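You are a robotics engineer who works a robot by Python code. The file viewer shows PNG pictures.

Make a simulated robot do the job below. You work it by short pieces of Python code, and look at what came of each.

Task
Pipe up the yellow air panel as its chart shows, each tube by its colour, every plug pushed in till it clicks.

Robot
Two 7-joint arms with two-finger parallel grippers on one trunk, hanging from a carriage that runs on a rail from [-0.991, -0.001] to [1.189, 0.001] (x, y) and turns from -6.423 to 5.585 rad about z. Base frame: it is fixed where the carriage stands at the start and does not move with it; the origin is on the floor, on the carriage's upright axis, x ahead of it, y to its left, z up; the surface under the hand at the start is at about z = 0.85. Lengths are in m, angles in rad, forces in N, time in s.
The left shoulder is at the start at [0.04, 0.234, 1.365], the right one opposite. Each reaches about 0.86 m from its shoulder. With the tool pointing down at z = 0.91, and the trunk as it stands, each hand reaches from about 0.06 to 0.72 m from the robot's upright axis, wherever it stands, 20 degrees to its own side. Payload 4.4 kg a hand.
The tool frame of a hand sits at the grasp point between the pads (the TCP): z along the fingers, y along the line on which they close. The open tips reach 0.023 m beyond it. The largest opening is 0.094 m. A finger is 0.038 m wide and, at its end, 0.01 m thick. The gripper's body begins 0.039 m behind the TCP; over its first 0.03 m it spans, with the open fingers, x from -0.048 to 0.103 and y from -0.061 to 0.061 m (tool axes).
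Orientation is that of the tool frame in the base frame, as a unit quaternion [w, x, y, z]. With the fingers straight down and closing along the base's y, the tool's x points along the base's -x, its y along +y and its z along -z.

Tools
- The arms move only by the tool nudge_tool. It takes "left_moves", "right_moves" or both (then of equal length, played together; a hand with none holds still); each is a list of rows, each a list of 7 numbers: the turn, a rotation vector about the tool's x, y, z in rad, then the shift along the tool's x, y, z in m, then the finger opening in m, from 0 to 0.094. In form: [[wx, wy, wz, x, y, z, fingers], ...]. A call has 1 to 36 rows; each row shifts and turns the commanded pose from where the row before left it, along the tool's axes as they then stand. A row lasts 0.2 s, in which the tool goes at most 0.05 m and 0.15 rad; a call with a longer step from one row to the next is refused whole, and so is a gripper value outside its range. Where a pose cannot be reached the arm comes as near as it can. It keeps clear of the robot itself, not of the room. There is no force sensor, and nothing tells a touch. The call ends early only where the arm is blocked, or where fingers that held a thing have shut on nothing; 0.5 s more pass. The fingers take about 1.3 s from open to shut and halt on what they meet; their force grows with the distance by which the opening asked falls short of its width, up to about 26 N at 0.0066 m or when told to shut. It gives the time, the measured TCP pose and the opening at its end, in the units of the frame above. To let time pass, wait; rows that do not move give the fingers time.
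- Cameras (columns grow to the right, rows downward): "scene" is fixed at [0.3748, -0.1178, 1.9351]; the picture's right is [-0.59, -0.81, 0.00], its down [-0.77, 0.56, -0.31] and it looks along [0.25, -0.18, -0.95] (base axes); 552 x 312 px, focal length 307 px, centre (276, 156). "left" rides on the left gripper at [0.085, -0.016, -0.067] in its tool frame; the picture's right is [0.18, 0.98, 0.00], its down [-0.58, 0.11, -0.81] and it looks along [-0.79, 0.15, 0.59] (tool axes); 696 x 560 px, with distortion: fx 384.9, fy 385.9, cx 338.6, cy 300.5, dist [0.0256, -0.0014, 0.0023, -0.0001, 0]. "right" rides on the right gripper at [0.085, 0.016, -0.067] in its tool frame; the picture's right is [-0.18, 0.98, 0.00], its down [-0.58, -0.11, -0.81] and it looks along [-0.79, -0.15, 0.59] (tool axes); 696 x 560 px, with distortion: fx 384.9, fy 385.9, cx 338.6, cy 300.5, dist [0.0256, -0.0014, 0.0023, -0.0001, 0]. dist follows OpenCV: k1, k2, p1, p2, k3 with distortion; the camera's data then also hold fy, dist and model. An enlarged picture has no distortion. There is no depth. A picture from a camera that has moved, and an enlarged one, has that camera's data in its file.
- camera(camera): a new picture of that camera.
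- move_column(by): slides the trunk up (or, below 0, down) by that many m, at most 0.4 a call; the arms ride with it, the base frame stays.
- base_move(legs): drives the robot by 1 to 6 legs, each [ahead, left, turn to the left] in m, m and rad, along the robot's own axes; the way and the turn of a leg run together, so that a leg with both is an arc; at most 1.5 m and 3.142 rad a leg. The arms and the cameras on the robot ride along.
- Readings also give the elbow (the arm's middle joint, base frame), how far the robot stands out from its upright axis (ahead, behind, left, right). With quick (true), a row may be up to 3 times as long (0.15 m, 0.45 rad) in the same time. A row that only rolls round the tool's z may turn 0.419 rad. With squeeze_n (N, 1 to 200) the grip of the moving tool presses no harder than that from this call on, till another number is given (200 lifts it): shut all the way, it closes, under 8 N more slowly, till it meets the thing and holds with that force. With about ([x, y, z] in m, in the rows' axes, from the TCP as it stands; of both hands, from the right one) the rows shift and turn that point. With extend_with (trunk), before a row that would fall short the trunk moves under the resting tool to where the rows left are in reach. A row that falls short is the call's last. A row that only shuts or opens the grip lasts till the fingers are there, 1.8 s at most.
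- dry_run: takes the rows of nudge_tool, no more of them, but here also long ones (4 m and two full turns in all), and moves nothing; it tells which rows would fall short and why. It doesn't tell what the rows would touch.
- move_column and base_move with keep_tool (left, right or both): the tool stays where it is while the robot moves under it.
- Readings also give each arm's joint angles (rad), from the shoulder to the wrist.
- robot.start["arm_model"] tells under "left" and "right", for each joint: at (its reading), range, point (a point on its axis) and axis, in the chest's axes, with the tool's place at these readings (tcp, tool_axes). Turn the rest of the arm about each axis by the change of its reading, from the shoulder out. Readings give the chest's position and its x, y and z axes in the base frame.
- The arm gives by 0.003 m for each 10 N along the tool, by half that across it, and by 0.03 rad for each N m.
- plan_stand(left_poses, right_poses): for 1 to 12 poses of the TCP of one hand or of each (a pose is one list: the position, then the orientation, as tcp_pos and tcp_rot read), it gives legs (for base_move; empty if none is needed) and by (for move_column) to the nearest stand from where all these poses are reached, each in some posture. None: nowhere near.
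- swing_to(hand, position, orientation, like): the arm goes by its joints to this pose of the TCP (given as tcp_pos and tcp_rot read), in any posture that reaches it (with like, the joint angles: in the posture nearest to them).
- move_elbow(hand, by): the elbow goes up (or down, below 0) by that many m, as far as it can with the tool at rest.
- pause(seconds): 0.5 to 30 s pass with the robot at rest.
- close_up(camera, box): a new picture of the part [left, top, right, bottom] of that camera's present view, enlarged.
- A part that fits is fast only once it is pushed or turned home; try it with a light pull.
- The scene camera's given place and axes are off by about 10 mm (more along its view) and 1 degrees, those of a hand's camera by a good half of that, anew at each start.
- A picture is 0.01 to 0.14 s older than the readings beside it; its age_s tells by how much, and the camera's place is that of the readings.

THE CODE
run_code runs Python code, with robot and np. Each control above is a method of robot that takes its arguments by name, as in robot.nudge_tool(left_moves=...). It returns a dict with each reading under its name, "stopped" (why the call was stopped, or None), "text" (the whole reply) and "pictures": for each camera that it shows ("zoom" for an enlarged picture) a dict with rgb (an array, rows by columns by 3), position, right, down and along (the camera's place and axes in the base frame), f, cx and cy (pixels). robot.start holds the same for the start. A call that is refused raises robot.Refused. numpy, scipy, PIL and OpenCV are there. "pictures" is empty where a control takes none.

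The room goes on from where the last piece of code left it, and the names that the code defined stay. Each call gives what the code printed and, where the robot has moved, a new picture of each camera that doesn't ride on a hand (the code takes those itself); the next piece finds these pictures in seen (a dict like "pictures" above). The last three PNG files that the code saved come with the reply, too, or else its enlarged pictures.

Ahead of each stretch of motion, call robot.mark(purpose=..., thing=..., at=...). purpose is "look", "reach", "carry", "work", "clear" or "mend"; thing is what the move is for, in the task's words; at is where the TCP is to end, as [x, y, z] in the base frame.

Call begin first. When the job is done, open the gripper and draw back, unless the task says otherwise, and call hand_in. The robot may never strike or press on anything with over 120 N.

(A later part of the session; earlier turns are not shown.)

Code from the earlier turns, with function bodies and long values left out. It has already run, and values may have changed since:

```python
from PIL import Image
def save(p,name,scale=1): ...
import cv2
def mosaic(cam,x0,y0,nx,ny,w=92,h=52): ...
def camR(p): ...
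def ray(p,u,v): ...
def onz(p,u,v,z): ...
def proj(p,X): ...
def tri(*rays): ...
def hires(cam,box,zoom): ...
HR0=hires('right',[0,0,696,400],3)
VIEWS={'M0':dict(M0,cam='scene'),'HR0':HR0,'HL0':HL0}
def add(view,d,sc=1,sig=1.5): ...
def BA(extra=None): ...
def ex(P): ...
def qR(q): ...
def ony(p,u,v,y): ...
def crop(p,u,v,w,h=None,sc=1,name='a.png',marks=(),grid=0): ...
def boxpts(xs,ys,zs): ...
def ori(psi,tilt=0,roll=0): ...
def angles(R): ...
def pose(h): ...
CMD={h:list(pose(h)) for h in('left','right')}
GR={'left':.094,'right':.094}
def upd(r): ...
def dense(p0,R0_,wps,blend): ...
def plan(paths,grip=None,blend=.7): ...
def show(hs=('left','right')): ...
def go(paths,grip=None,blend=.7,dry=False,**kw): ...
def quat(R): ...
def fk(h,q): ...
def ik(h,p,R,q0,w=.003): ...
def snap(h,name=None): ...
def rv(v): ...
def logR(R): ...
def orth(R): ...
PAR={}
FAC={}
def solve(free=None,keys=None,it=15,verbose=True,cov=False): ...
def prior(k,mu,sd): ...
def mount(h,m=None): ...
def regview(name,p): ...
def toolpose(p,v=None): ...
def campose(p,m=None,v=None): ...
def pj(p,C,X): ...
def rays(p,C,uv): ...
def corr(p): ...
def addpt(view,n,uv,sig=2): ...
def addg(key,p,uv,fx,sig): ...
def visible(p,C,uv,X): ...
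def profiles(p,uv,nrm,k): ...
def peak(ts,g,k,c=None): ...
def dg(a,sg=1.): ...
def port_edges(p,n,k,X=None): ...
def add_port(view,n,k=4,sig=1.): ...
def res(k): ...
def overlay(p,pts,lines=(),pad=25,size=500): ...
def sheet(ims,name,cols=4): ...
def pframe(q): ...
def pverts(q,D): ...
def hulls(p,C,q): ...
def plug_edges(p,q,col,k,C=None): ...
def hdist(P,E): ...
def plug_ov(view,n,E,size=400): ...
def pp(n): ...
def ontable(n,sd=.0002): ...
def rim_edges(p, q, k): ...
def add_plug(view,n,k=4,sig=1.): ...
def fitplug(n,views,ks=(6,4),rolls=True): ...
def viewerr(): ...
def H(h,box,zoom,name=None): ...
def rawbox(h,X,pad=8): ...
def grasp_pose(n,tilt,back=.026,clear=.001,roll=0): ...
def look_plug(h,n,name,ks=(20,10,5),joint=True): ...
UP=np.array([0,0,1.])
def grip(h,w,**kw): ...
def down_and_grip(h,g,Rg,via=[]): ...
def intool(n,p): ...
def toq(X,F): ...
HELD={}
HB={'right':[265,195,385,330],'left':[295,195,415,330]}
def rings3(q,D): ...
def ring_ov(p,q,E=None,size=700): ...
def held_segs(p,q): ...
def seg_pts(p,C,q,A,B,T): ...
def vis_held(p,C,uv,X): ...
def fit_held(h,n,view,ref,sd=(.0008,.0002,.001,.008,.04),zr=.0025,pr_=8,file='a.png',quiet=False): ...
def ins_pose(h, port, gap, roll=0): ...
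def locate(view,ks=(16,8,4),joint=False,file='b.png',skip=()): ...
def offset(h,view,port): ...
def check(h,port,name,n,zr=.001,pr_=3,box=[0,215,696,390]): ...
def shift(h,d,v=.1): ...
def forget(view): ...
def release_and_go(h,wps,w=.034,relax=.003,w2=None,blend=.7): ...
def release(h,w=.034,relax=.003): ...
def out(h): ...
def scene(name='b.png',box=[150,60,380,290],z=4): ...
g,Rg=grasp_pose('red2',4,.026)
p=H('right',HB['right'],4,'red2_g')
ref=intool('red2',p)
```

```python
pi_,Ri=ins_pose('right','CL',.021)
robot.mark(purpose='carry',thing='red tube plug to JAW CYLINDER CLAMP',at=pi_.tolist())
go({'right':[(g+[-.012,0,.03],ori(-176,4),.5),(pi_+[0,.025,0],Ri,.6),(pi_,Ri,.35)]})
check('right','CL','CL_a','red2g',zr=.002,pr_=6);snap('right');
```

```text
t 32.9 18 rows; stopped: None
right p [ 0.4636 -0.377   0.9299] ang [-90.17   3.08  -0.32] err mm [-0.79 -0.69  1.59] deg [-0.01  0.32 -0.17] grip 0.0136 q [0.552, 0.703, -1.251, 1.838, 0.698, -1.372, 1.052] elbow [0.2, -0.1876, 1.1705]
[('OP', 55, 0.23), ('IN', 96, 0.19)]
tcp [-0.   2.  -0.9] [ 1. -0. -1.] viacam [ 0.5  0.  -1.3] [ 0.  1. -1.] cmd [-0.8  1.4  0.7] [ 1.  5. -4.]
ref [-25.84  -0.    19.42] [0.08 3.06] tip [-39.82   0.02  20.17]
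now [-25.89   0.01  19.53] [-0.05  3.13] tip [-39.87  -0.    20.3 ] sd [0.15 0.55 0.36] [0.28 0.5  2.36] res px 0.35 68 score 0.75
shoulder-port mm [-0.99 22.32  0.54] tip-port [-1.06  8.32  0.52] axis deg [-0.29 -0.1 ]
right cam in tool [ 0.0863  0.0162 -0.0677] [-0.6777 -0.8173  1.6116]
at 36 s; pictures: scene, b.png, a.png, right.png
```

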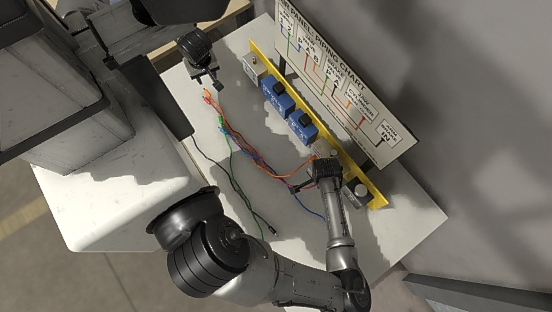

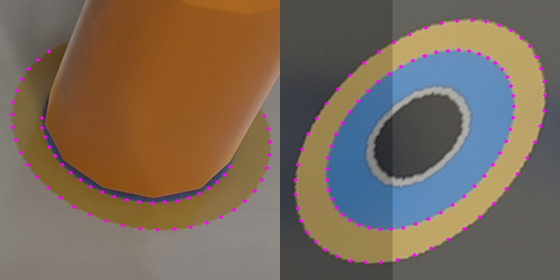

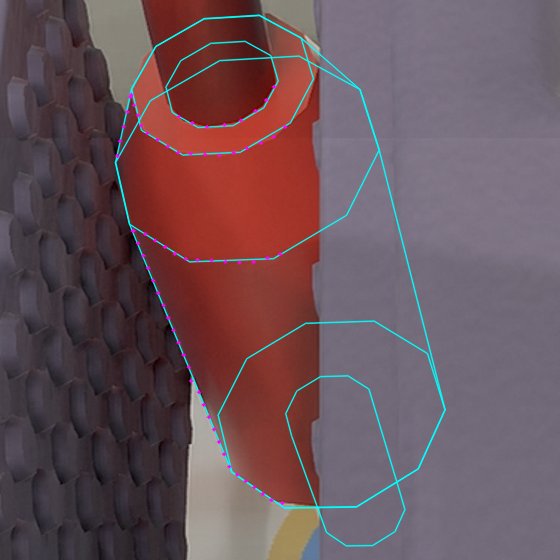

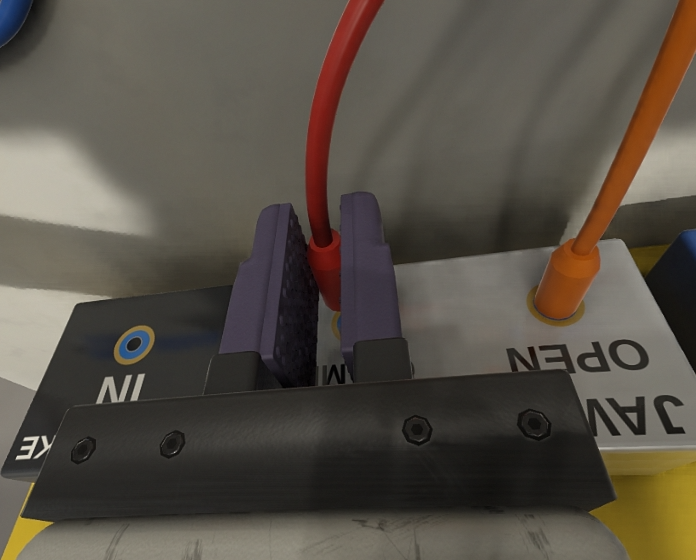

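```python
def insert(h,port,view,thing,roll=0,over=.0075):
    CMD[h]=list(toolpose(VIEWS[view]))
    robot.mark(purpose='work',thing=thing,at=ins_pose(h,port,0,roll)[0].tolist())
    go({h:[(*ins_pose(h,port,.018,roll),.1),(*ins_pose(h,port,.010,roll),.1),(*ins_pose(h,port,-over,roll),.12)]},blend=.3)
insert('right','CL','CL_a','red tube plug into JAW CYLINDER CLAMP')
d=check('right','CL','CL_b','red2g',zr=.003,pr_=5);forget('CL_b')
```

```text
t 37.5 8 rows; stopped: None
right p [ 0.4641 -0.3997  0.9296] ang [-89.84   2.75  -0.  ] err mm [-0.28  5.04  1.22] deg [0.38 0.   0.16] grip 0.0136 q [0.585, 0.672, -1.236, 1.766, 0.735, -1.363, 0.997] elbow [0.2125, -0.2033, 1.1709]
[('OP', 54, 0.27), ('IN', 96, 0.22)]
tcp [ 0.3  2.  -0.8] [-1. -1.  0.] viacam [ 0.2 -0.5  0.4] [ 1.  2. -1.] cmd [0.  7.  0.5] [ 6. -1.  3.]
ref [-25.89   0.01  19.53] [-0.05  3.13] tip [-39.87  -0.    20.3 ]
now [-25.88  -0.    19.75] [0.06 3.67] tip [-39.85   0.01  20.65] sd [0.15 0.55 0.36] [0.28 0.5  2.39] res px 0.47 68 score 0.73
shoulder-port mm [ 0.1  -0.4   0.09] tip-port [  0.16 -14.4   -0.13] axis deg [ 0.24 -0.86]
at 38 s; pictures: scene, b.png, a.png
```

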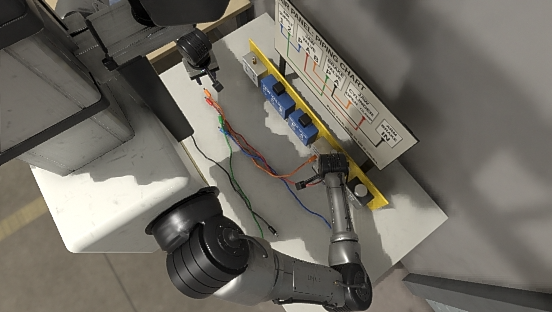

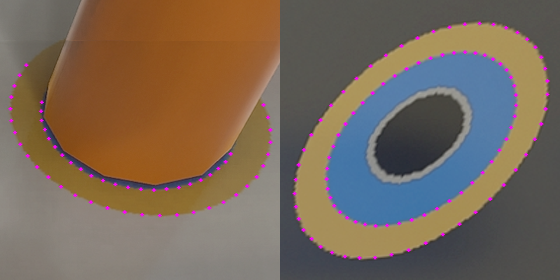

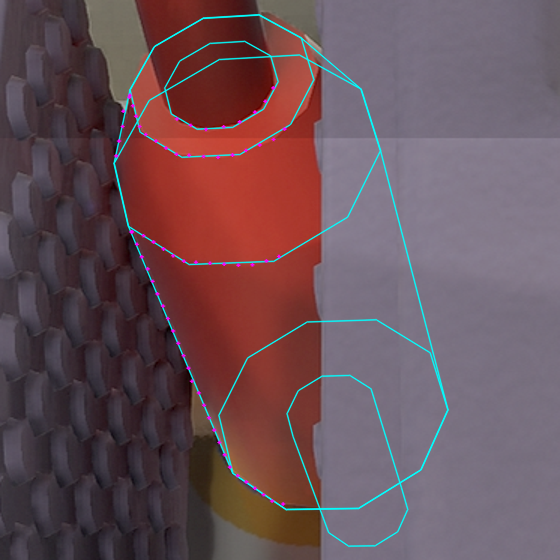

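```python
def pull(h,port,name,n,d=.0105):
    go({h:[shift(h,[0,d,0],.15)]},blend=.2)
    o=check(h,port,name,n,zr=.0015,pr_=2);forget(name);return o
pull('right','CL','CL_c','red2g')
scene('c.png',[170,75,330,230],6);snap('left');
```

```text
t 38.3 3 rows; stopped: None
right p [ 0.4641 -0.3995  0.9293] ang [-89.75   3.49   0.07] err mm [-0.28 -5.26  0.92] deg [-0.36 -0.07  0.25] grip 0.0136 q [0.576, 0.677, -1.236, 1.777, 0.721, -1.358, 1.004] elbow [0.2092, -0.198, 1.1707]
[('OP', 54, 0.29), ('IN', 96, 0.23)]
tcp [ 0.3  1.9 -0.8] [ 1.  0. -2.] viacam [ 1.  -0.3 -1. ] [-0.  0.  1.] cmd [ 0.  -3.3  0.1] [-5. -1.  2.]
ref [-25.88  -0.    19.75] [0.06 3.67] tip [-39.85   0.01  20.65]
now [-25.88  -0.01  19.76] [0.06 3.65] tip [-39.86   0.    20.65] sd [0.15 0.56 0.36] [0.28 0.5  2.33] res px 0.36 68 score 0.74
shoulder-port mm [ 0.09 -0.42  0.03] tip-port [  0.13 -14.42  -0.02] axis deg [ 0.19 -0.21]
left cam in tool [ 0.0849 -0.0192 -0.0681] [-0.7774 -0.6471  1.276 ]
at 38 s; pictures: scene, a.png, c.png, left.png
```

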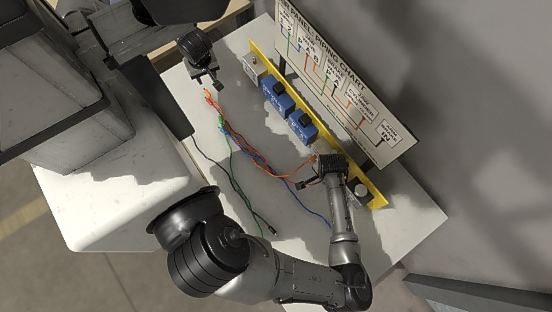

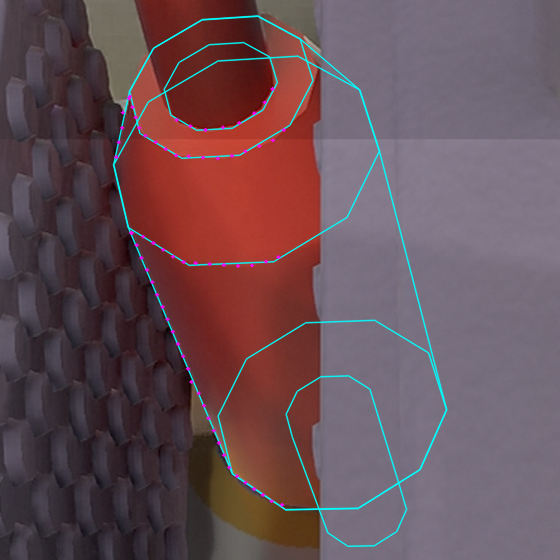

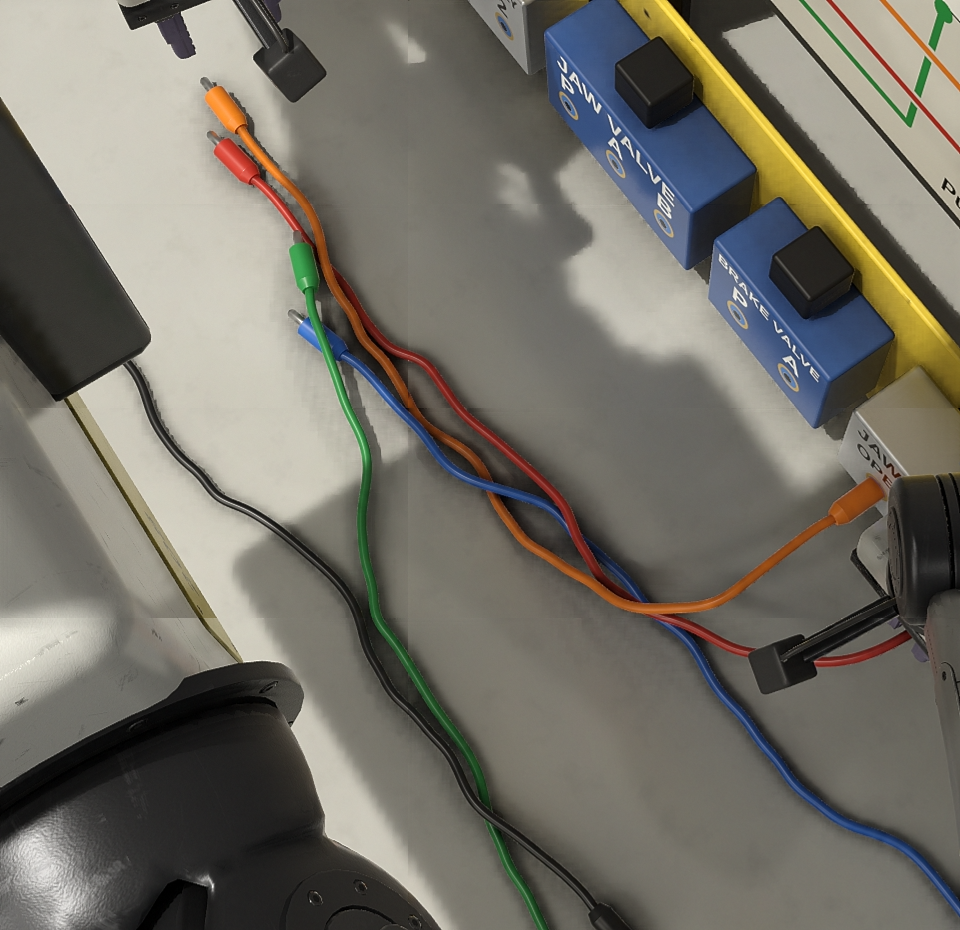

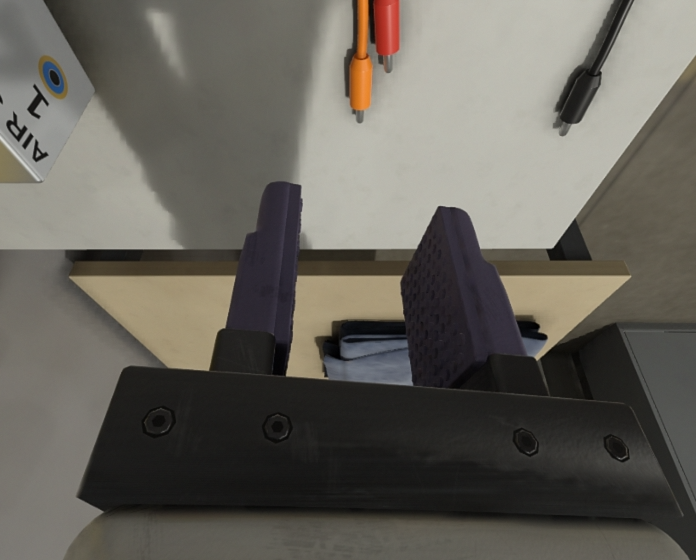

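```python
def sceneview(name,X,pad=10):
    p0=dict(robot.start['pictures']['scene'],cam='scene');regview('S_',p0);U=pj(p0,campose(p0),X)
    return regview(name,hires('scene',[*(U.min(0)-pad),*(U.max(0)+pad)],6))
def newplug(n,p,tip,back,z=.8578,pitch=0,table=True,zt=None):
    A=onz(corr(p),*tip,zt or z);B=onz(corr(p),*back,z);u=(A-B)/np.linalg.norm(A-B)
    PAR.pop(n,None);prior(n,np.r_[(A+B)/2+.009*u,np.arctan2(u[1],u[0]),np.arcsin(u[2]),0],[.01,.01,.01,.2,.2,1.])
    if table: ontable(n)
S=regview('S3',VIEWS['S'])
newplug('or1b',S,(204,79),(240,130));newplug('red1b',S,(209,132),(255,180));newplug('gr1b',S,(298,231),(308,291),.868,table=False,zt=.862);newplug('bl1b',S,(289,311),(345,355))
H('left',[300,0,440,140],5,'HL3')
ims=[]
for n in['or1b','red1b']:
    Es,sd=fitplug(n,['S3','HL3'],(8,5,3));pp(n);ims+=[plug_ov(v,n,E) for v,E in zip(['S3','HL3'],Es)]
sheet(ims,'a.png');pp('gr1b');pp('bl1b')
def topview(p,x0,x1,y0,y1,sc=4000,z=.856,name='b.png',polys=()):
    xs=np.arange(x0,x1,1/sc);ys=np.arange(y1,y0,-1/sc);X,Y=np.meshgrid(xs,ys);U=pj(p,campose(p),np.c_[X.ravel(),Y.ravel(),np.full(X.size,z)]).reshape(*X.shape,2).astype(np.float32)-.5
    a=cv2.remap(p['rgb'],U[...,0],U[...,1],cv2.INTER_CUBIC);st=.05 if sc>2500 else .1
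    for x in np.arange(np.ceil(x0/st)*st,x1,st):
        cv2.putText(a,f'{x:.2f}',(int((x-x0)*sc),12),0,.45,(255,255,0),1)
        for y in np.arange(np.ceil(y0/st)*st,y1,st): cv2.drawMarker(a,(int((x-x0)*sc),int((y1-y)*sc)),(255,255,0),0,7);cv2.putText(a,f'{y:.2f}',(0,int((y1-y)*sc)),0,.45,(255,255,0),1)
    for P in polys: cv2.polylines(a,[np.c_[(P[:,0]-x0)*sc,(y1-P[:,1])*sc].astype(np.int32)],True,(255,0,255),1)
    Image.fromarray(a).save(name)
def feet(g,R,w): return [g+np.array([[-.019,sg*w/2,.023],[.019,sg*w/2,.023],[.019,sg*(w/2+.0105),.023],[-.019,sg*(w/2+.0105),.023]])@R.T for sg in(1,-1)]
g,Rg=grasp_pose('or1b',4,.024)
topview(S,.8,1.08,-.31,-.17,polys=feet(g,Rg,.022))
```

```text
or1b [ 1.0229 -0.2576  0.8577] [  0.3   0.2 -12.8]
red1b [ 0.9891 -0.2408  0.8539] [  7.    0.5 -22. ]
gr1b [ 0.8933 -0.2407  0.8638] [-23.8  -7.6   0. ]
bl1b [ 0.8506 -0.2155  0.8578] [14.8  0.   0. ]
at 38 s; pictures: a.png, b.png
```

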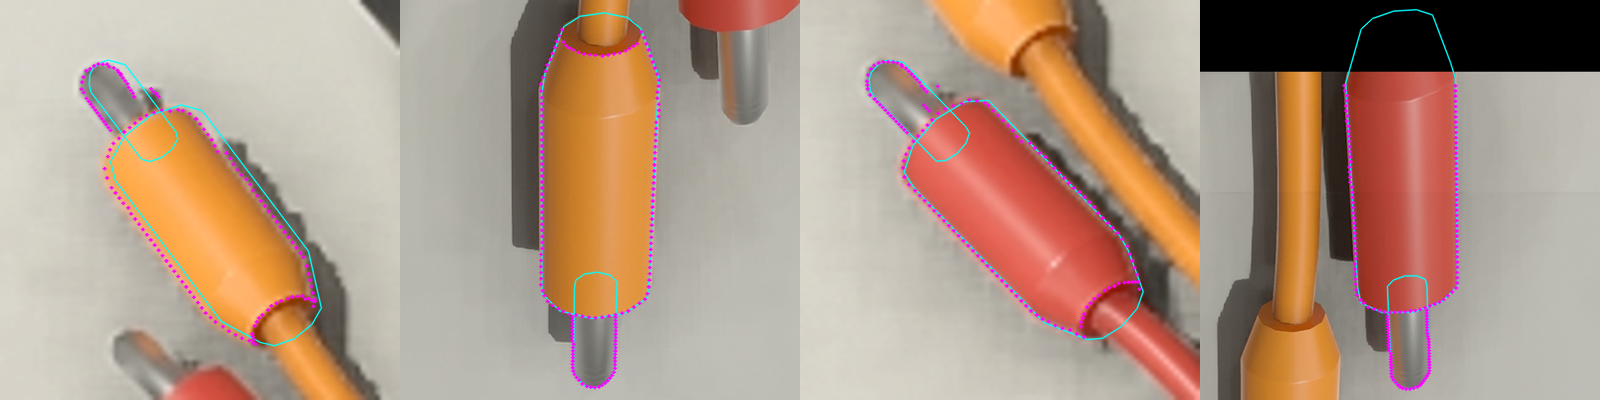

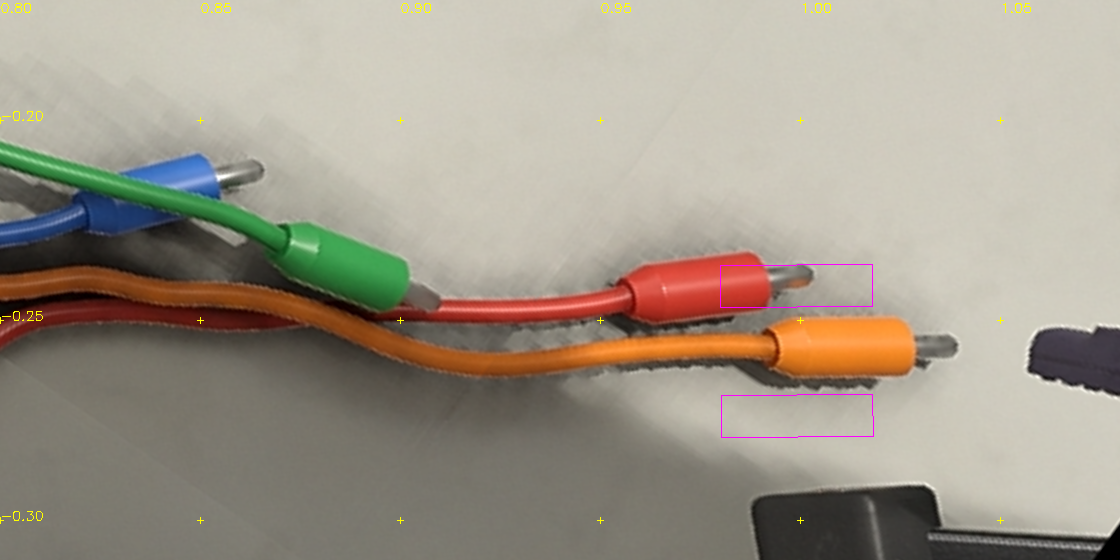

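```python
robot.mark(purpose='clear',thing='red tube plug',at=(CMD['right'][0]+[0,-.003,0]).tolist())
release('right')
g,Rg=grasp_pose('bk2',3,.026)
robot.mark(purpose='reach',thing='black tube plug',at=g.tolist())
go({'right':[out('right'),(g+.075*UP,Rg),(g+.03*UP,Rg,.6)]})
look_plug('right','bk2','bk2_h');snap('right');
```

```text
released None 0.0334
t 43.3 18 rows; stopped: None
right p [ 0.4457 -0.1527  0.9051] ang [-171.62    2.76    0.03] err mm [ 0.44 -1.69 -0.31] deg [ 0.01 -0.24  0.24] grip 0.0334 q [-0.113, 0.826, -1.038, 2.19, 0.253, -1.442, 2.545] elbow [0.1741, -0.0042, 1.1514]
cost 314.6 n 275
bk2 [ 0.4185 -0.155   0.8577] [-172.4   -2.3    0.2]
tcp [-0.1  1.4  0.6] [ 0. -1.  0.] viacam [ 0.4 -0.6  0.5] [0. 1. 2.] cmd [ 0.3 -0.3  0.2] [ 0. -5.  4.]
right cam in tool [ 0.0841  0.0146 -0.0676] [-0.6763 -0.8174  1.6122]
at 43 s; pictures: scene, a.png, right.png
```

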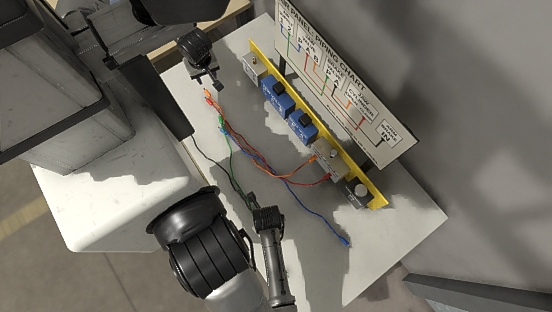

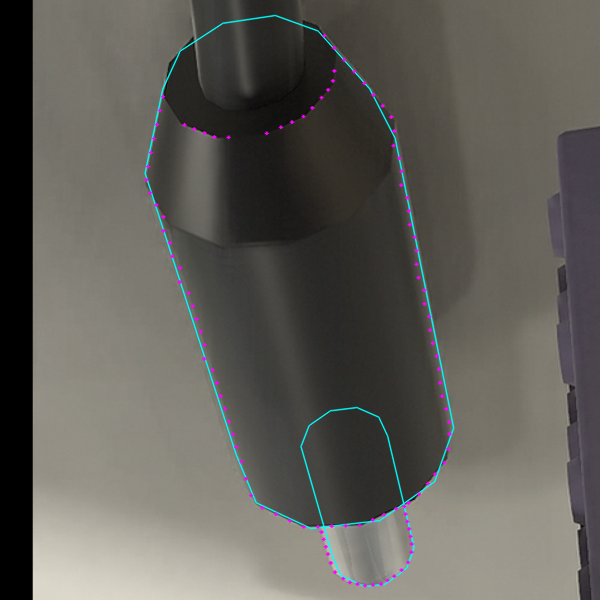

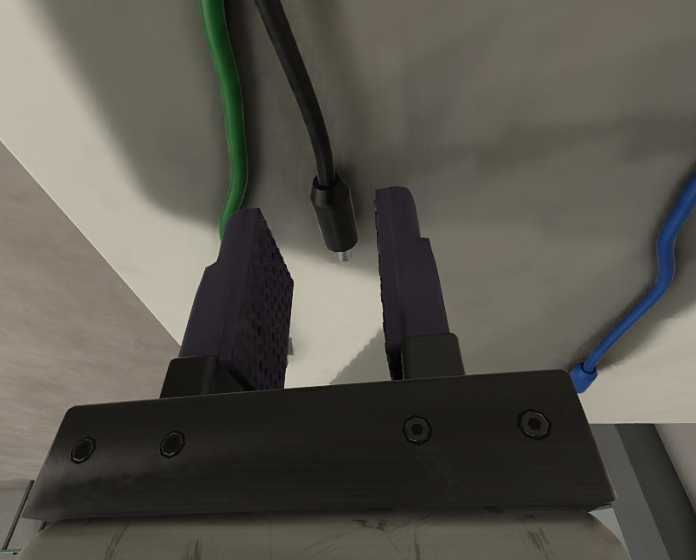

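```python
p=H('right',[170,100,420,300],3,'tmp')
g,Rg=grasp_pose('bk2',3,.026)
topview(p,.39,.49,-.19,-.10,6000,.8535,'b.png',feet(g,Rg,.022))
```

```text
at 43 s; pictures: b.png
```

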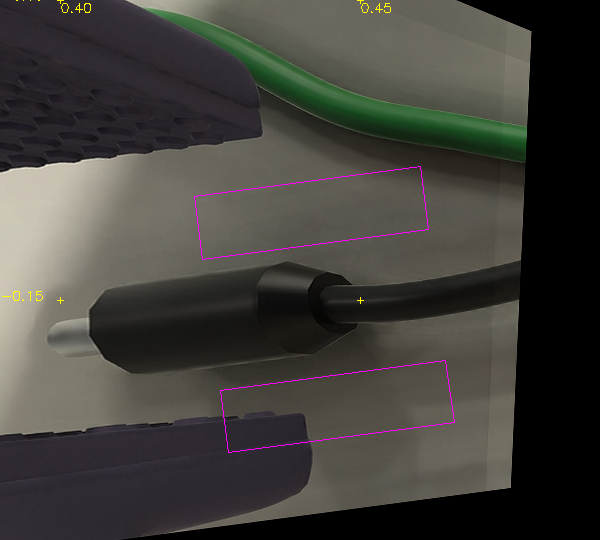

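```python
def down_and_grip(h,g,Rg,via=[],w=None,v=.4):
    rows,poses=plan({h:via+[(g,Rg,v)]},{h:w or GR[h]},.5);rows[h+'_moves']+=[[0,0,0,0,0,0,0.]]
    r=robot.nudge_tool(**rows);upd(r);CMD[h]=poses[h][-1];GR[h]=0.;print('t',r['t'],'stopped',r['stopped']);show([h])
down_and_grip('right',g,Rg,w=.022,v=.25)
p=H('right',HB['right'],4,'bk2_g');ref=intool('bk2',p)
fit_held('right','bk2g','bk2_g',ref);
```

```text
t 45.5 stopped None
right p [ 0.4443 -0.152   0.8748] ang [-172.65    3.12    0.37] err mm [-0.94 -0.52 -0.61] deg [-0.39  0.07 -0.24] grip 0.0137 q [-0.126, 0.791, -1.038, 2.089, 0.223, -1.374, 2.539] elbow [0.1835, 0.0017, 1.144]
ref [-25.07  -0.48  18.13] [0.22 5.39] tip [-39.01  -0.42  19.45]
now [-25.22   0.06  18.13] [-0.    5.47] tip [-39.16   0.05  19.47] sd [0.58 0.14 0.36] [0.3  0.48 2.3 ] res px 0.56 59 score 0.61
at 46 s; pictures: scene, a.png
```

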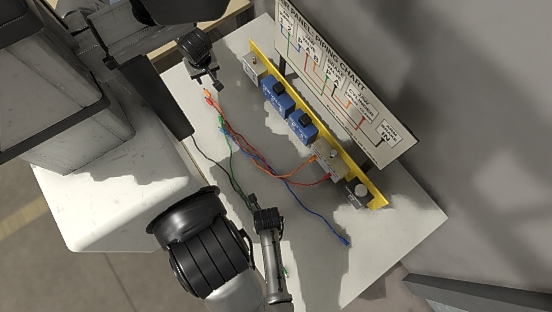

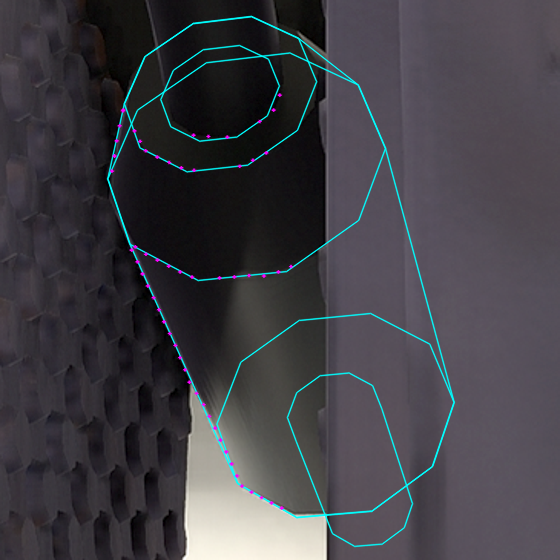

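```python
t0_,R0_=toolpose(HR0);Mc=corr(VIEWS['M0'])
for u,v in [(317,361),(362,323),(476,245),(378,443)]:
    o,d=ray(Mc,1170+u/2,1060+v/2);o=R0_.T@(o-t0_);d=R0_.T@d; print([o+d*(z-o[2])/d[2] for z in(-.05,-.06,-.07,-.09,-.1)])
for n in['knob','nut','sol2a','sol2b','sol2c','cylc1','supt']: print(n,PAR[n])
pi_,Ri=ins_pose('right','IN',.021)
robot.mark(purpose='carry',thing='black tube plug to ARM BRAKE IN',at=pi_.tolist())
go({'right':[(g+[-.015,-.005,.05],ori(-170,4),.6),(pi_+[0,.04,.003],Ri,.7),(pi_,Ri,.35)]})
check('right','IN','IN_a','bk2g',zr=.002,pr_=6);snap('right');
```

```text
[array([-0.0469,  0.0135, -0.05  ]), array([-0.0472,  0.0163, -0.06  ]), array([-0.0475,  0.0191, -0.07  ]), array([-0.0482,  0.0248, -0.09  ]), array([-0.0485,  0.0277, -0.1   ])]
[array([-0.0473,  0.0015, -0.05  ]), array([-0.0476,  0.0045, -0.06  ]), array([-0.0479,  0.0075, -0.07  ]), array([-0.0486,  0.0135, -0.09  ]), array([-0.0489,  0.0166, -0.1   ])]
[array([-0.0456, -0.0267, -0.05  ]), array([-0.046 , -0.0233, -0.06  ]), array([-0.0463, -0.0199, -0.07  ]), array([-0.047 , -0.0131, -0.09  ]), array([-0.0474, -0.0097, -0.1   ])]
[array([-0.0278,  0.0143, -0.05  ]), array([-0.0284,  0.0171, -0.06  ]), array([-0.029 ,  0.0199, -0.07  ]), array([-0.0302,  0.0256, -0.09  ]), array([-0.0308,  0.0284, -0.1   ])]
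knob [ 0.3591 -0.4494  0.9778]
nut [ 0.5051 -0.449   1.0035]
sol2a [ 0.6284 -0.4306  0.9986]
sol2b [ 0.6644 -0.4323  0.9964]
sol2c [ 0.6346 -0.466   0.9949]
cylc1 [ 0.4308 -0.4253  0.9648]
supt [ 0.9991 -0.4273  0.9624]
t 49.7 19 rows; stopped: None
right p [ 0.3577 -0.3776  0.9249] ang [-90.     5.68   0.  ] err mm [-1.62 -1.01 -1.09] deg [-0.2  0.  -0. ] grip 0.0137 q [0.524, 0.923, -1.22, 1.822, 0.764, -1.169, 0.904] elbow [0.1459, -0.1503, 1.2134]
[('CL', 52, 0.29)]
tcp [-0.3 -0.2  0.5] [ 1. -1. -1.] viacam [-0.   0.2 -0.2] [-1.  1.  1.] cmd [-1.9 -1.2 -0.5] [-2. -1. -1.]
ref [-25.22   0.06  18.13] [-0.    5.47] tip [-39.16   0.05  19.47]
now [-25.    -0.03  18.01] [-0.32  5.52] tip [-38.93  -0.11  19.36] sd [0.14 0.57 0.34] [0.25 0.49 1.72] res px 0.57 74 score 0.74
shoulder-port mm [-1.99 19.98 -0.37] tip-port [-2.08  5.98 -0.35] axis deg [-0.38  0.08]
right cam in tool [ 0.0838  0.0163 -0.0683] [-0.6766 -0.8161  1.6141]
at 50 s; pictures: scene, b.png, a.png, right.png
```

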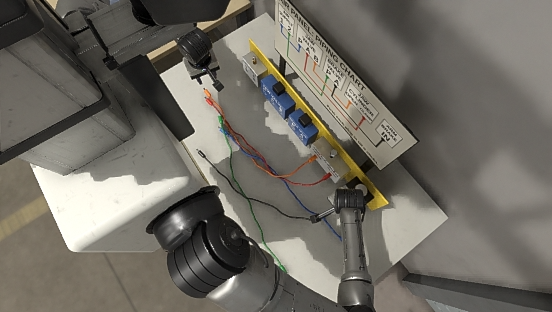

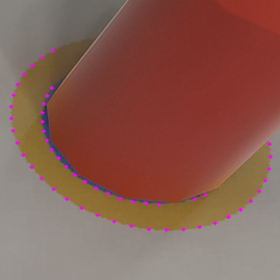

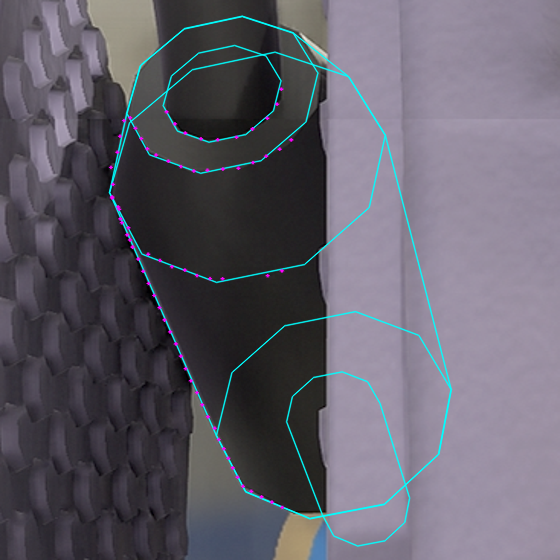

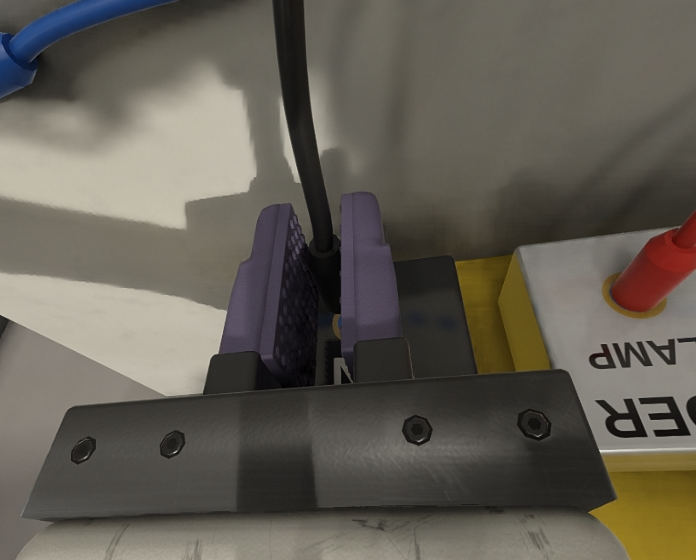

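```python
DONE={'OP','CL'}
def port_edges(p,n,k,X=None):
    C=campose(p);X=PAR[n] if X is None else X;E=[]
    for j in(0,1):
        th=np.linspace(0,2*np.pi,96,endpoint=False);r=PAR['ring'][j]
        P3=X+np.c_[r*np.cos(th),0*th+j*PAR['ring'][2],r*np.sin(th)];uv=pj(p,C,P3)
        tn=np.roll(uv,-1,0)-np.roll(uv,1,0);nr=tn[:,::-1]*[1,-1];nr/=np.linalg.norm(nr,axis=1)[:,None];nr*=np.sign(np.sum(nr*(uv-uv.mean(0)),1))[:,None]
        ts,pr=profiles(p,uv,nr,k);g=dg(pr[...,0]-pr[...,2])*(1 if j else -1)
        d,st=peak(ts,g,k);ok=visible(p,C,uv,P3)
        if ok.any(): ok&=st>max(5,.5*np.percentile(st[ok],75))
        m=min(3,.001*p['f']/np.linalg.norm(X-C[0]))*(1 if j else -1);ar=np.arange(len(d))
        c=pr[ar,np.clip(np.searchsorted(ts,d+m),0,len(ts)-1)];o=pr[ar,np.clip(np.searchsorted(ts,d-m),0,len(ts)-1)]
        ok&=(c[:,1]>.7*c[:,0])&(c[:,1]<1.05*c[:,0])&(c[:,2]<.75*c[:,0])
        if j: ok&=(o[:,2]>1.4*o[:,0])&(n not in DONE)
        E.append((uv+nr*d[:,None])[ok])
    return E
def add_port(view,n,k=4,sig=1.):
    p=VIEWS[view];E=port_edges(p,n,k)
    if len(E[0])+len(E[1])<8: return E
    def f(m,v,X,rg):
        C=campose(p,m,v);out=[]
        for j in(0,1):
            if not len(E[j]): continue
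            d=rays(p,C,E[j]);Y=C[0]+d*((X[1]+j*rg[2]-C[0][1])/d[:,1])[:,None];c=X+[0,j*rg[2],0]
            e=Y-c;rr=np.linalg.norm(e,axis=1);e/=rr[:,None]
            a=pj(p,C,c+e*rg[j]);b=pj(p,C,c+e*rg[j]+1e-4*np.cross(e,[0,1,0]))-a;b/=np.linalg.norm(b,axis=1)[:,None]
            q=E[j]-a;out.append(q[:,0]*b[:,1]-q[:,1]*b[:,0])
        return np.concatenate(out)/(sig*2)
    FAC['ring',view,n]=(['m'+p['cam'],p['vk'],n,'ring'],f,.5);return E
locate('IN_a');offset('right','IN_a','IN');
```

```text
[('CL', 64, 0.25), ('IN', 15, 0.13)]
tcp [-0.4  0.   0.6] [ 1. -2. -1.] viacam [-0.2  0.4 -0.1] [-1.  1.  1.] cmd [-2.1 -1.  -0.5] [-3. -2. -1.]
shoulder-port mm [-2.14 20.21 -0.3 ] tip-port [-2.24  6.21 -0.28] axis deg [-0.39  0.09]
at 50 s; pictures: b.png
```

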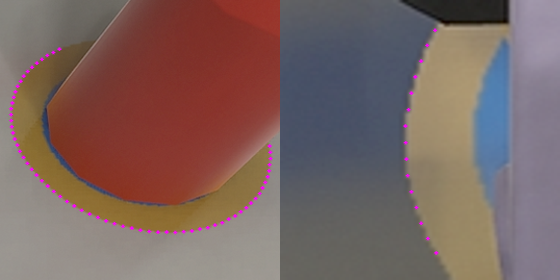

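```python
insert('right','IN','IN_a','black tube plug into ARM BRAKE IN')
d=check('right','IN','IN_b','bk2g',zr=.003,pr_=5);forget('IN_b')
if abs(d[1])<.001: pull('right','IN','IN_c','bk2g')
scene('c.png',[170,75,330,290],5);
```

```text
t 51.7 8 rows; stopped: None
right p [ 0.3601 -0.3877  0.924 ] ang [-90.08   7.46   0.01] err mm [ 0.7  17.61 -1.86] deg [-1.93 -0.   -0.08] grip 0.0137 q [0.534, 0.901, -1.211, 1.796, 0.745, -1.155, 0.899] elbow [0.1479, -0.1573, 1.2087]
[('CL', 63, 0.26), ('IN', 31, 0.36)]
tcp [-0.5 -0.1  0.8] [ 0. -2. -0.] viacam [-0.2 -1.3 -0.3] [-1. -0. -1.] cmd [ 0.2 17.5 -1.1] [-33.  -2.  -2.]
ref [-25.    -0.03  18.01] [-0.32  5.52] tip [-38.93  -0.11  19.36]
now [-24.93  -0.01  18.  ] [-0.27  5.67] tip [-38.86  -0.08  19.39] sd [0.14 0.58 0.33] [0.25 0.49 1.74] res px 0.43 72 score 0.71
shoulder-port mm [ 0.16  9.59 -0.21] tip-port [ 0.07 -4.4   0.22] axis deg [-0.36  1.75]
at 52 s; pictures: scene, b.png, a.png, c.png
```

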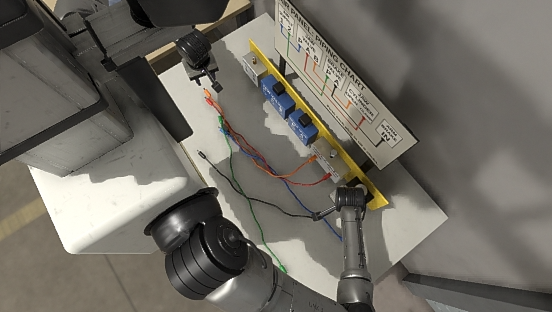

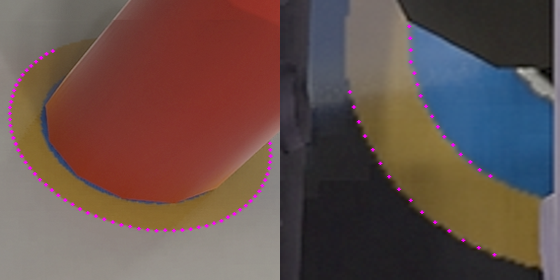

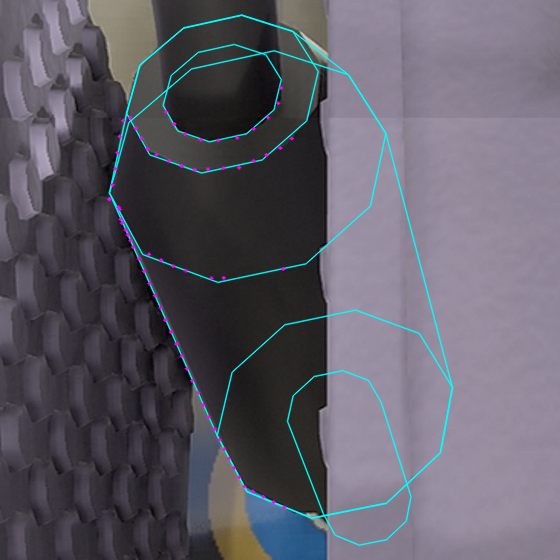

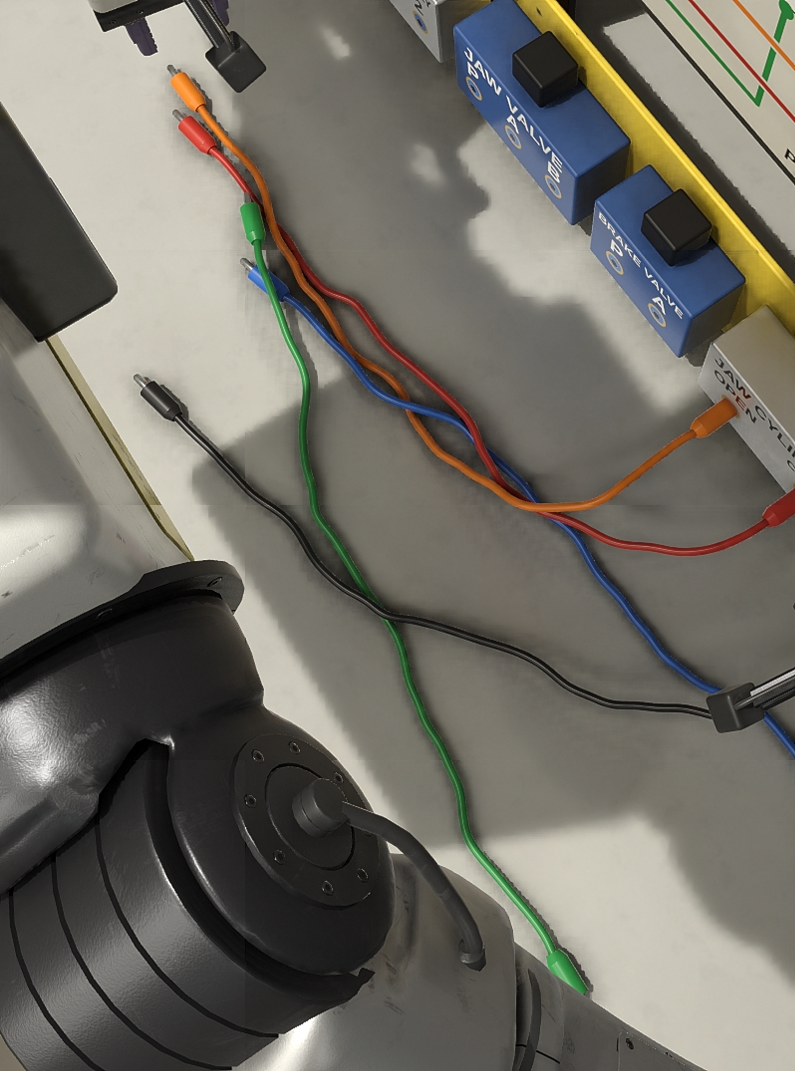

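```python
t,R=toolpose(VIEWS['IN_b']);s0,F=HELD['right'];piv=s0-.016*F[:,0];Pw=t+R@piv;print(piv,Pw,PAR['IN'])
Pw2=np.array([PAR['IN'][0],Pw[1],PAR['IN'][2]]);R2_=ori(-90,17.5)
robot.mark(purpose='mend',thing='black tube plug at ARM BRAKE IN',at=(Pw2-R2_@piv).tolist())
R1_=ori(-90,8)
go({'right':[(Pw-R1_@piv,R1_,.2)]},blend=.2)
go({'right':[(Pw2-R2_@piv,R2_,.015)]},blend=.3,squeeze_n=5)
Rp=R2_.T@R
HELD['right']=(piv+.016*R2_.T@[0,-1,0],rv(np.cross(Rp@F[:,0],R2_.T@[0,-1,0]))@Rp@F)
d=check('right','IN','IN_d','bk2g',zr=.003,pr_=12);snap('right');
```

```text
[-0.009   0.0001  0.0164] [ 0.3596 -0.3988  0.9096] [ 0.3594 -0.4244  0.9103]
t 52.7 3 rows; stopped: None
right p [ 0.36   -0.3879  0.9249] ang [-90.28   7.95  -0.47] err mm [ 0.42 -0.26  0.25] deg [ 0.05  0.47 -0.28] grip 0.0137 q [0.518, 0.909, -1.211, 1.812, 0.721, -1.157, 0.918] elbow [0.1465, -0.155, 1.2103]
t 54.4 6 rows; stopped: None
right p [ 0.3602 -0.3841  0.9214] ang [-90.17  17.49  -0.06] err mm [ 0.89  1.21 -1.89] deg [ 0.01  0.06 -0.17] grip 0.0145 q [0.443, 0.939, -1.194, 1.868, 0.513, -1.047, 1.019] elbow [0.1387, -0.1344, 1.2097]
[('CL', 62, 0.26), ('IN', 35, 0.21)]
tcp [-0.8  0.5  1.4] [ 1. -1.  2.] viacam [-0.2  0.1 -1. ] [-1.  1. -2.] cmd [ 0.1  1.7 -0.5] [ 1. -0. -1.]
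ref [-24.27   0.06  21.23] [-0.   17.23] tip [-37.62   0.06  25.44]
now [-24.11   0.02  21.22] [-0.16 14.45] tip [-37.66  -0.02  24.75] sd [0.15 0.59 0.25] [0.27 0.41 1.71] res px 0.49 67 score 0.66
shoulder-port mm [-0.01 11.49 -0.55] tip-port [-0.06 -2.49  0.14] axis deg [-0.23  2.84]
right cam in tool [ 0.084   0.0155 -0.07  ] [-0.6792 -0.8138  1.6097]
at 54 s; pictures: scene, b.png, a.png, right.png
```

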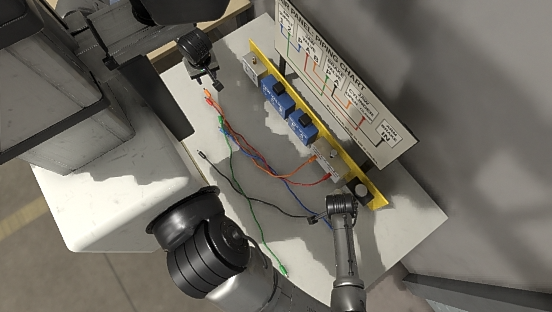

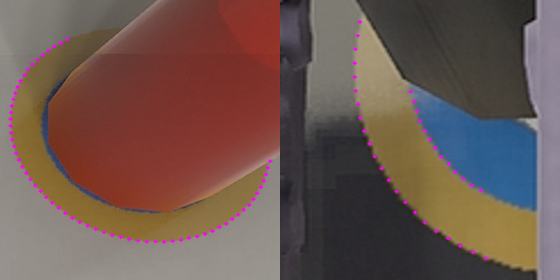

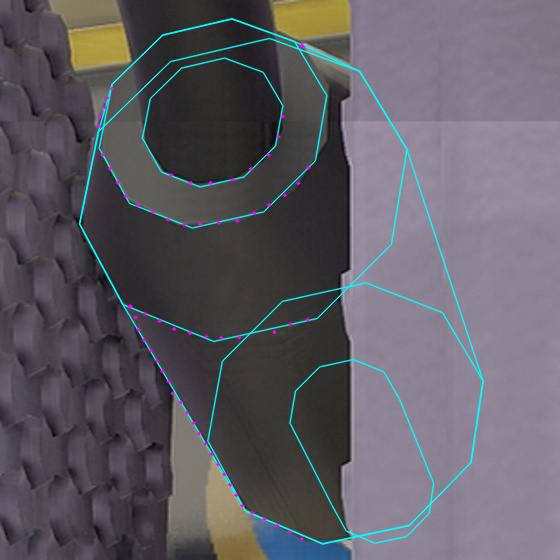

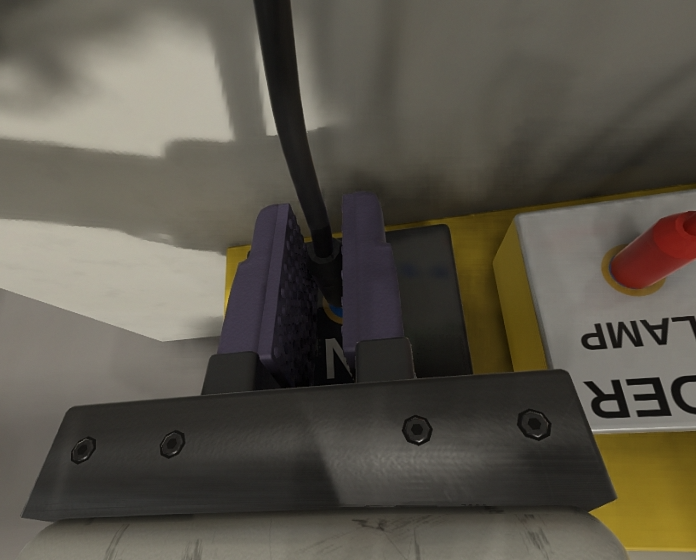

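```python
t,R=toolpose(VIEWS['IN_d']);CMD['right']=[t,R];s0,F=HELD['right'];piv=s0-.016*F[:,0];Pw=t+R@piv
Pw2=np.array([PAR['IN'][0],Pw[1]-.003,PAR['IN'][2]+.0002]);R2_=ori(-90,18.5)
robot.mark(purpose='work',thing='black tube plug into ARM BRAKE IN',at=(Pw2-R2_@piv+[0,-.0085,0]).tolist())
go({'right':[(Pw2-R2_@piv,R2_,.04)]},blend=.2)
HELD['right']=(piv+.016*R2_.T@[0,-1,0],rv(np.cross(F[:,0],R2_.T@[0,-1,0]))@F)
d=check('right','IN','IN_e','bk2g',zr=.002,pr_=5)
```

```text
t 55.4 3 rows; stopped: None
right p [ 0.3598 -0.3859  0.9241] ang [-90.19  18.23  -0.13] err mm [0.49 0.41 0.01] deg [ 0.27  0.13 -0.19] grip 0.0145 q [0.443, 0.939, -1.19, 1.868, 0.503, -1.044, 1.023] elbow [0.1387, -0.1344, 1.2097]
[('CL', 62, 0.25), ('IN', 32, 0.35)]
tcp [-0.3  0.4  0.4] [ 1. -3.  1.] viacam [0.  1.3 0.2] [-1. -2. -2.] cmd [0.1 0.8 0.4] [ 6. -0. -2.]
ref [-23.8    0.06  22.26] [-0.   18.18] tip [-37.08   0.06  26.7 ]
now [-23.63   0.04  22.4 ] [-0.01 17.62] tip [-36.96   0.04  26.7 ] sd [0.16 0.63 0.24] [0.29 0.4  2.05] res px 0.5 64 score 0.67
shoulder-port mm [0.08 9.5  0.21] tip-port [ 0.05 -4.5   0.27] axis deg [-0.11  0.27]
at 55 s; pictures: scene, b.png, a.png
```

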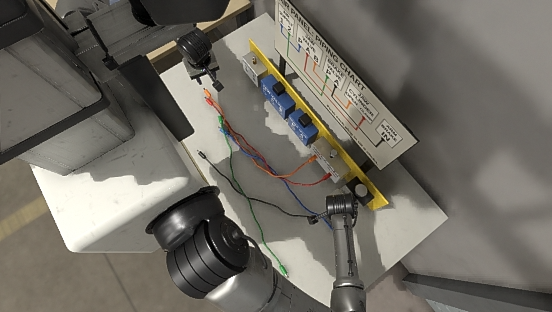

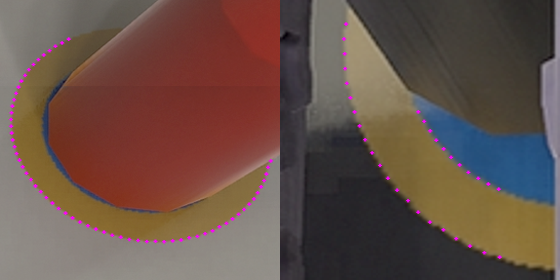

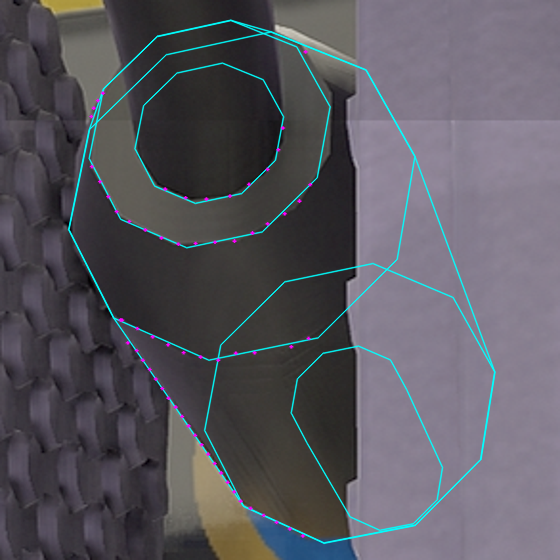

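```python
forget('IN_d');forget('IN_e')
grip('right',0.,squeeze_n=200)
go({'right':[shift('right',[0,-.016,0],.12)]},blend=.3)
d=check('right','IN','IN_f','bk2g',zr=.002,pr_=4);forget('IN_f')
if abs(d[1])<.001: pull('right','IN','IN_g','bk2g')
```

```text
t 56.1 stopped None
right p [ 0.3598 -0.386   0.9241] ang [-90.01  18.15  -0.08] err mm [0.49 0.31 0.01] deg [ 0.35  0.08 -0.01] grip 0.0139 q [0.443, 0.939, -1.19, 1.869, 0.499, -1.042, 1.021] elbow [0.1387, -0.1344, 1.2097]
t 57.3 5 rows; stopped: None
right p [ 0.3594 -0.3959  0.9231] ang [-89.93  17.98  -0.09] err mm [ 0.09  6.41 -0.99] deg [0.52 0.09 0.07] grip 0.0139 q [0.464, 0.922, -1.185, 1.84, 0.527, -1.047, 0.997] elbow [0.1438, -0.1382, 1.2069]
[('CL', 64, 0.29), ('IN', 11, 0.33)]
tcp [-0.   0.7  1.4] [-1. -1. -0.] viacam [0.9 1.  1. ] [-0.  1.  2.] cmd [0.1 7.1 0.4] [9. 1. 1.]
ref [-23.63   0.04  22.4 ] [-0.01 17.62] tip [-36.96   0.04  26.7 ]
now [-23.49   0.05  22.4 ] [-0.05 17.81] tip [-36.8    0.04  26.75] sd [0.15 0.59 0.24] [0.28 0.38 2.05] res px 0.33 66 score 0.71
shoulder-port mm [ 0.06 -0.06  0.13] tip-port [  0.07 -14.06   0.1 ] axis deg [ 0.  -0.1]
t 58.2 3 rows; stopped: None
right p [ 0.3594 -0.3958  0.9229] ang [-90.01  18.47  -0.08] err mm [ 0.09 -3.99 -1.19] deg [ 0.03  0.08 -0.01] grip 0.0139 q [0.452, 0.927, -1.183, 1.848, 0.513, -1.042, 1.005] elbow [0.1451, -0.1356, 1.2048]
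[('CL', 63, 0.26), ('IN', 11, 0.35)]
tcp [-0.1  0.6  1.4] [ 1. -1.  1.] viacam [-0.4  0.6  0.3] [-2.  2.  0.] cmd [ 0.  -3.3  0.2] [2. 1. 1.]
ref [-23.49   0.05  22.4 ] [-0.05 17.81] tip [-36.8    0.04  26.75]
now [-23.43   0.05  22.35] [-0.07 17.83] tip [-36.74   0.04  26.7 ] sd [0.16 0.62 0.24] [0.28 0.39 2.13] res px 0.41 65 score 0.68
shoulder-port mm [ 0.05 -0.02  0.11] tip-port [  0.05 -14.02   0.17] axis deg [0.   0.26]
at 58 s; pictures: scene, b.png, a.png
```

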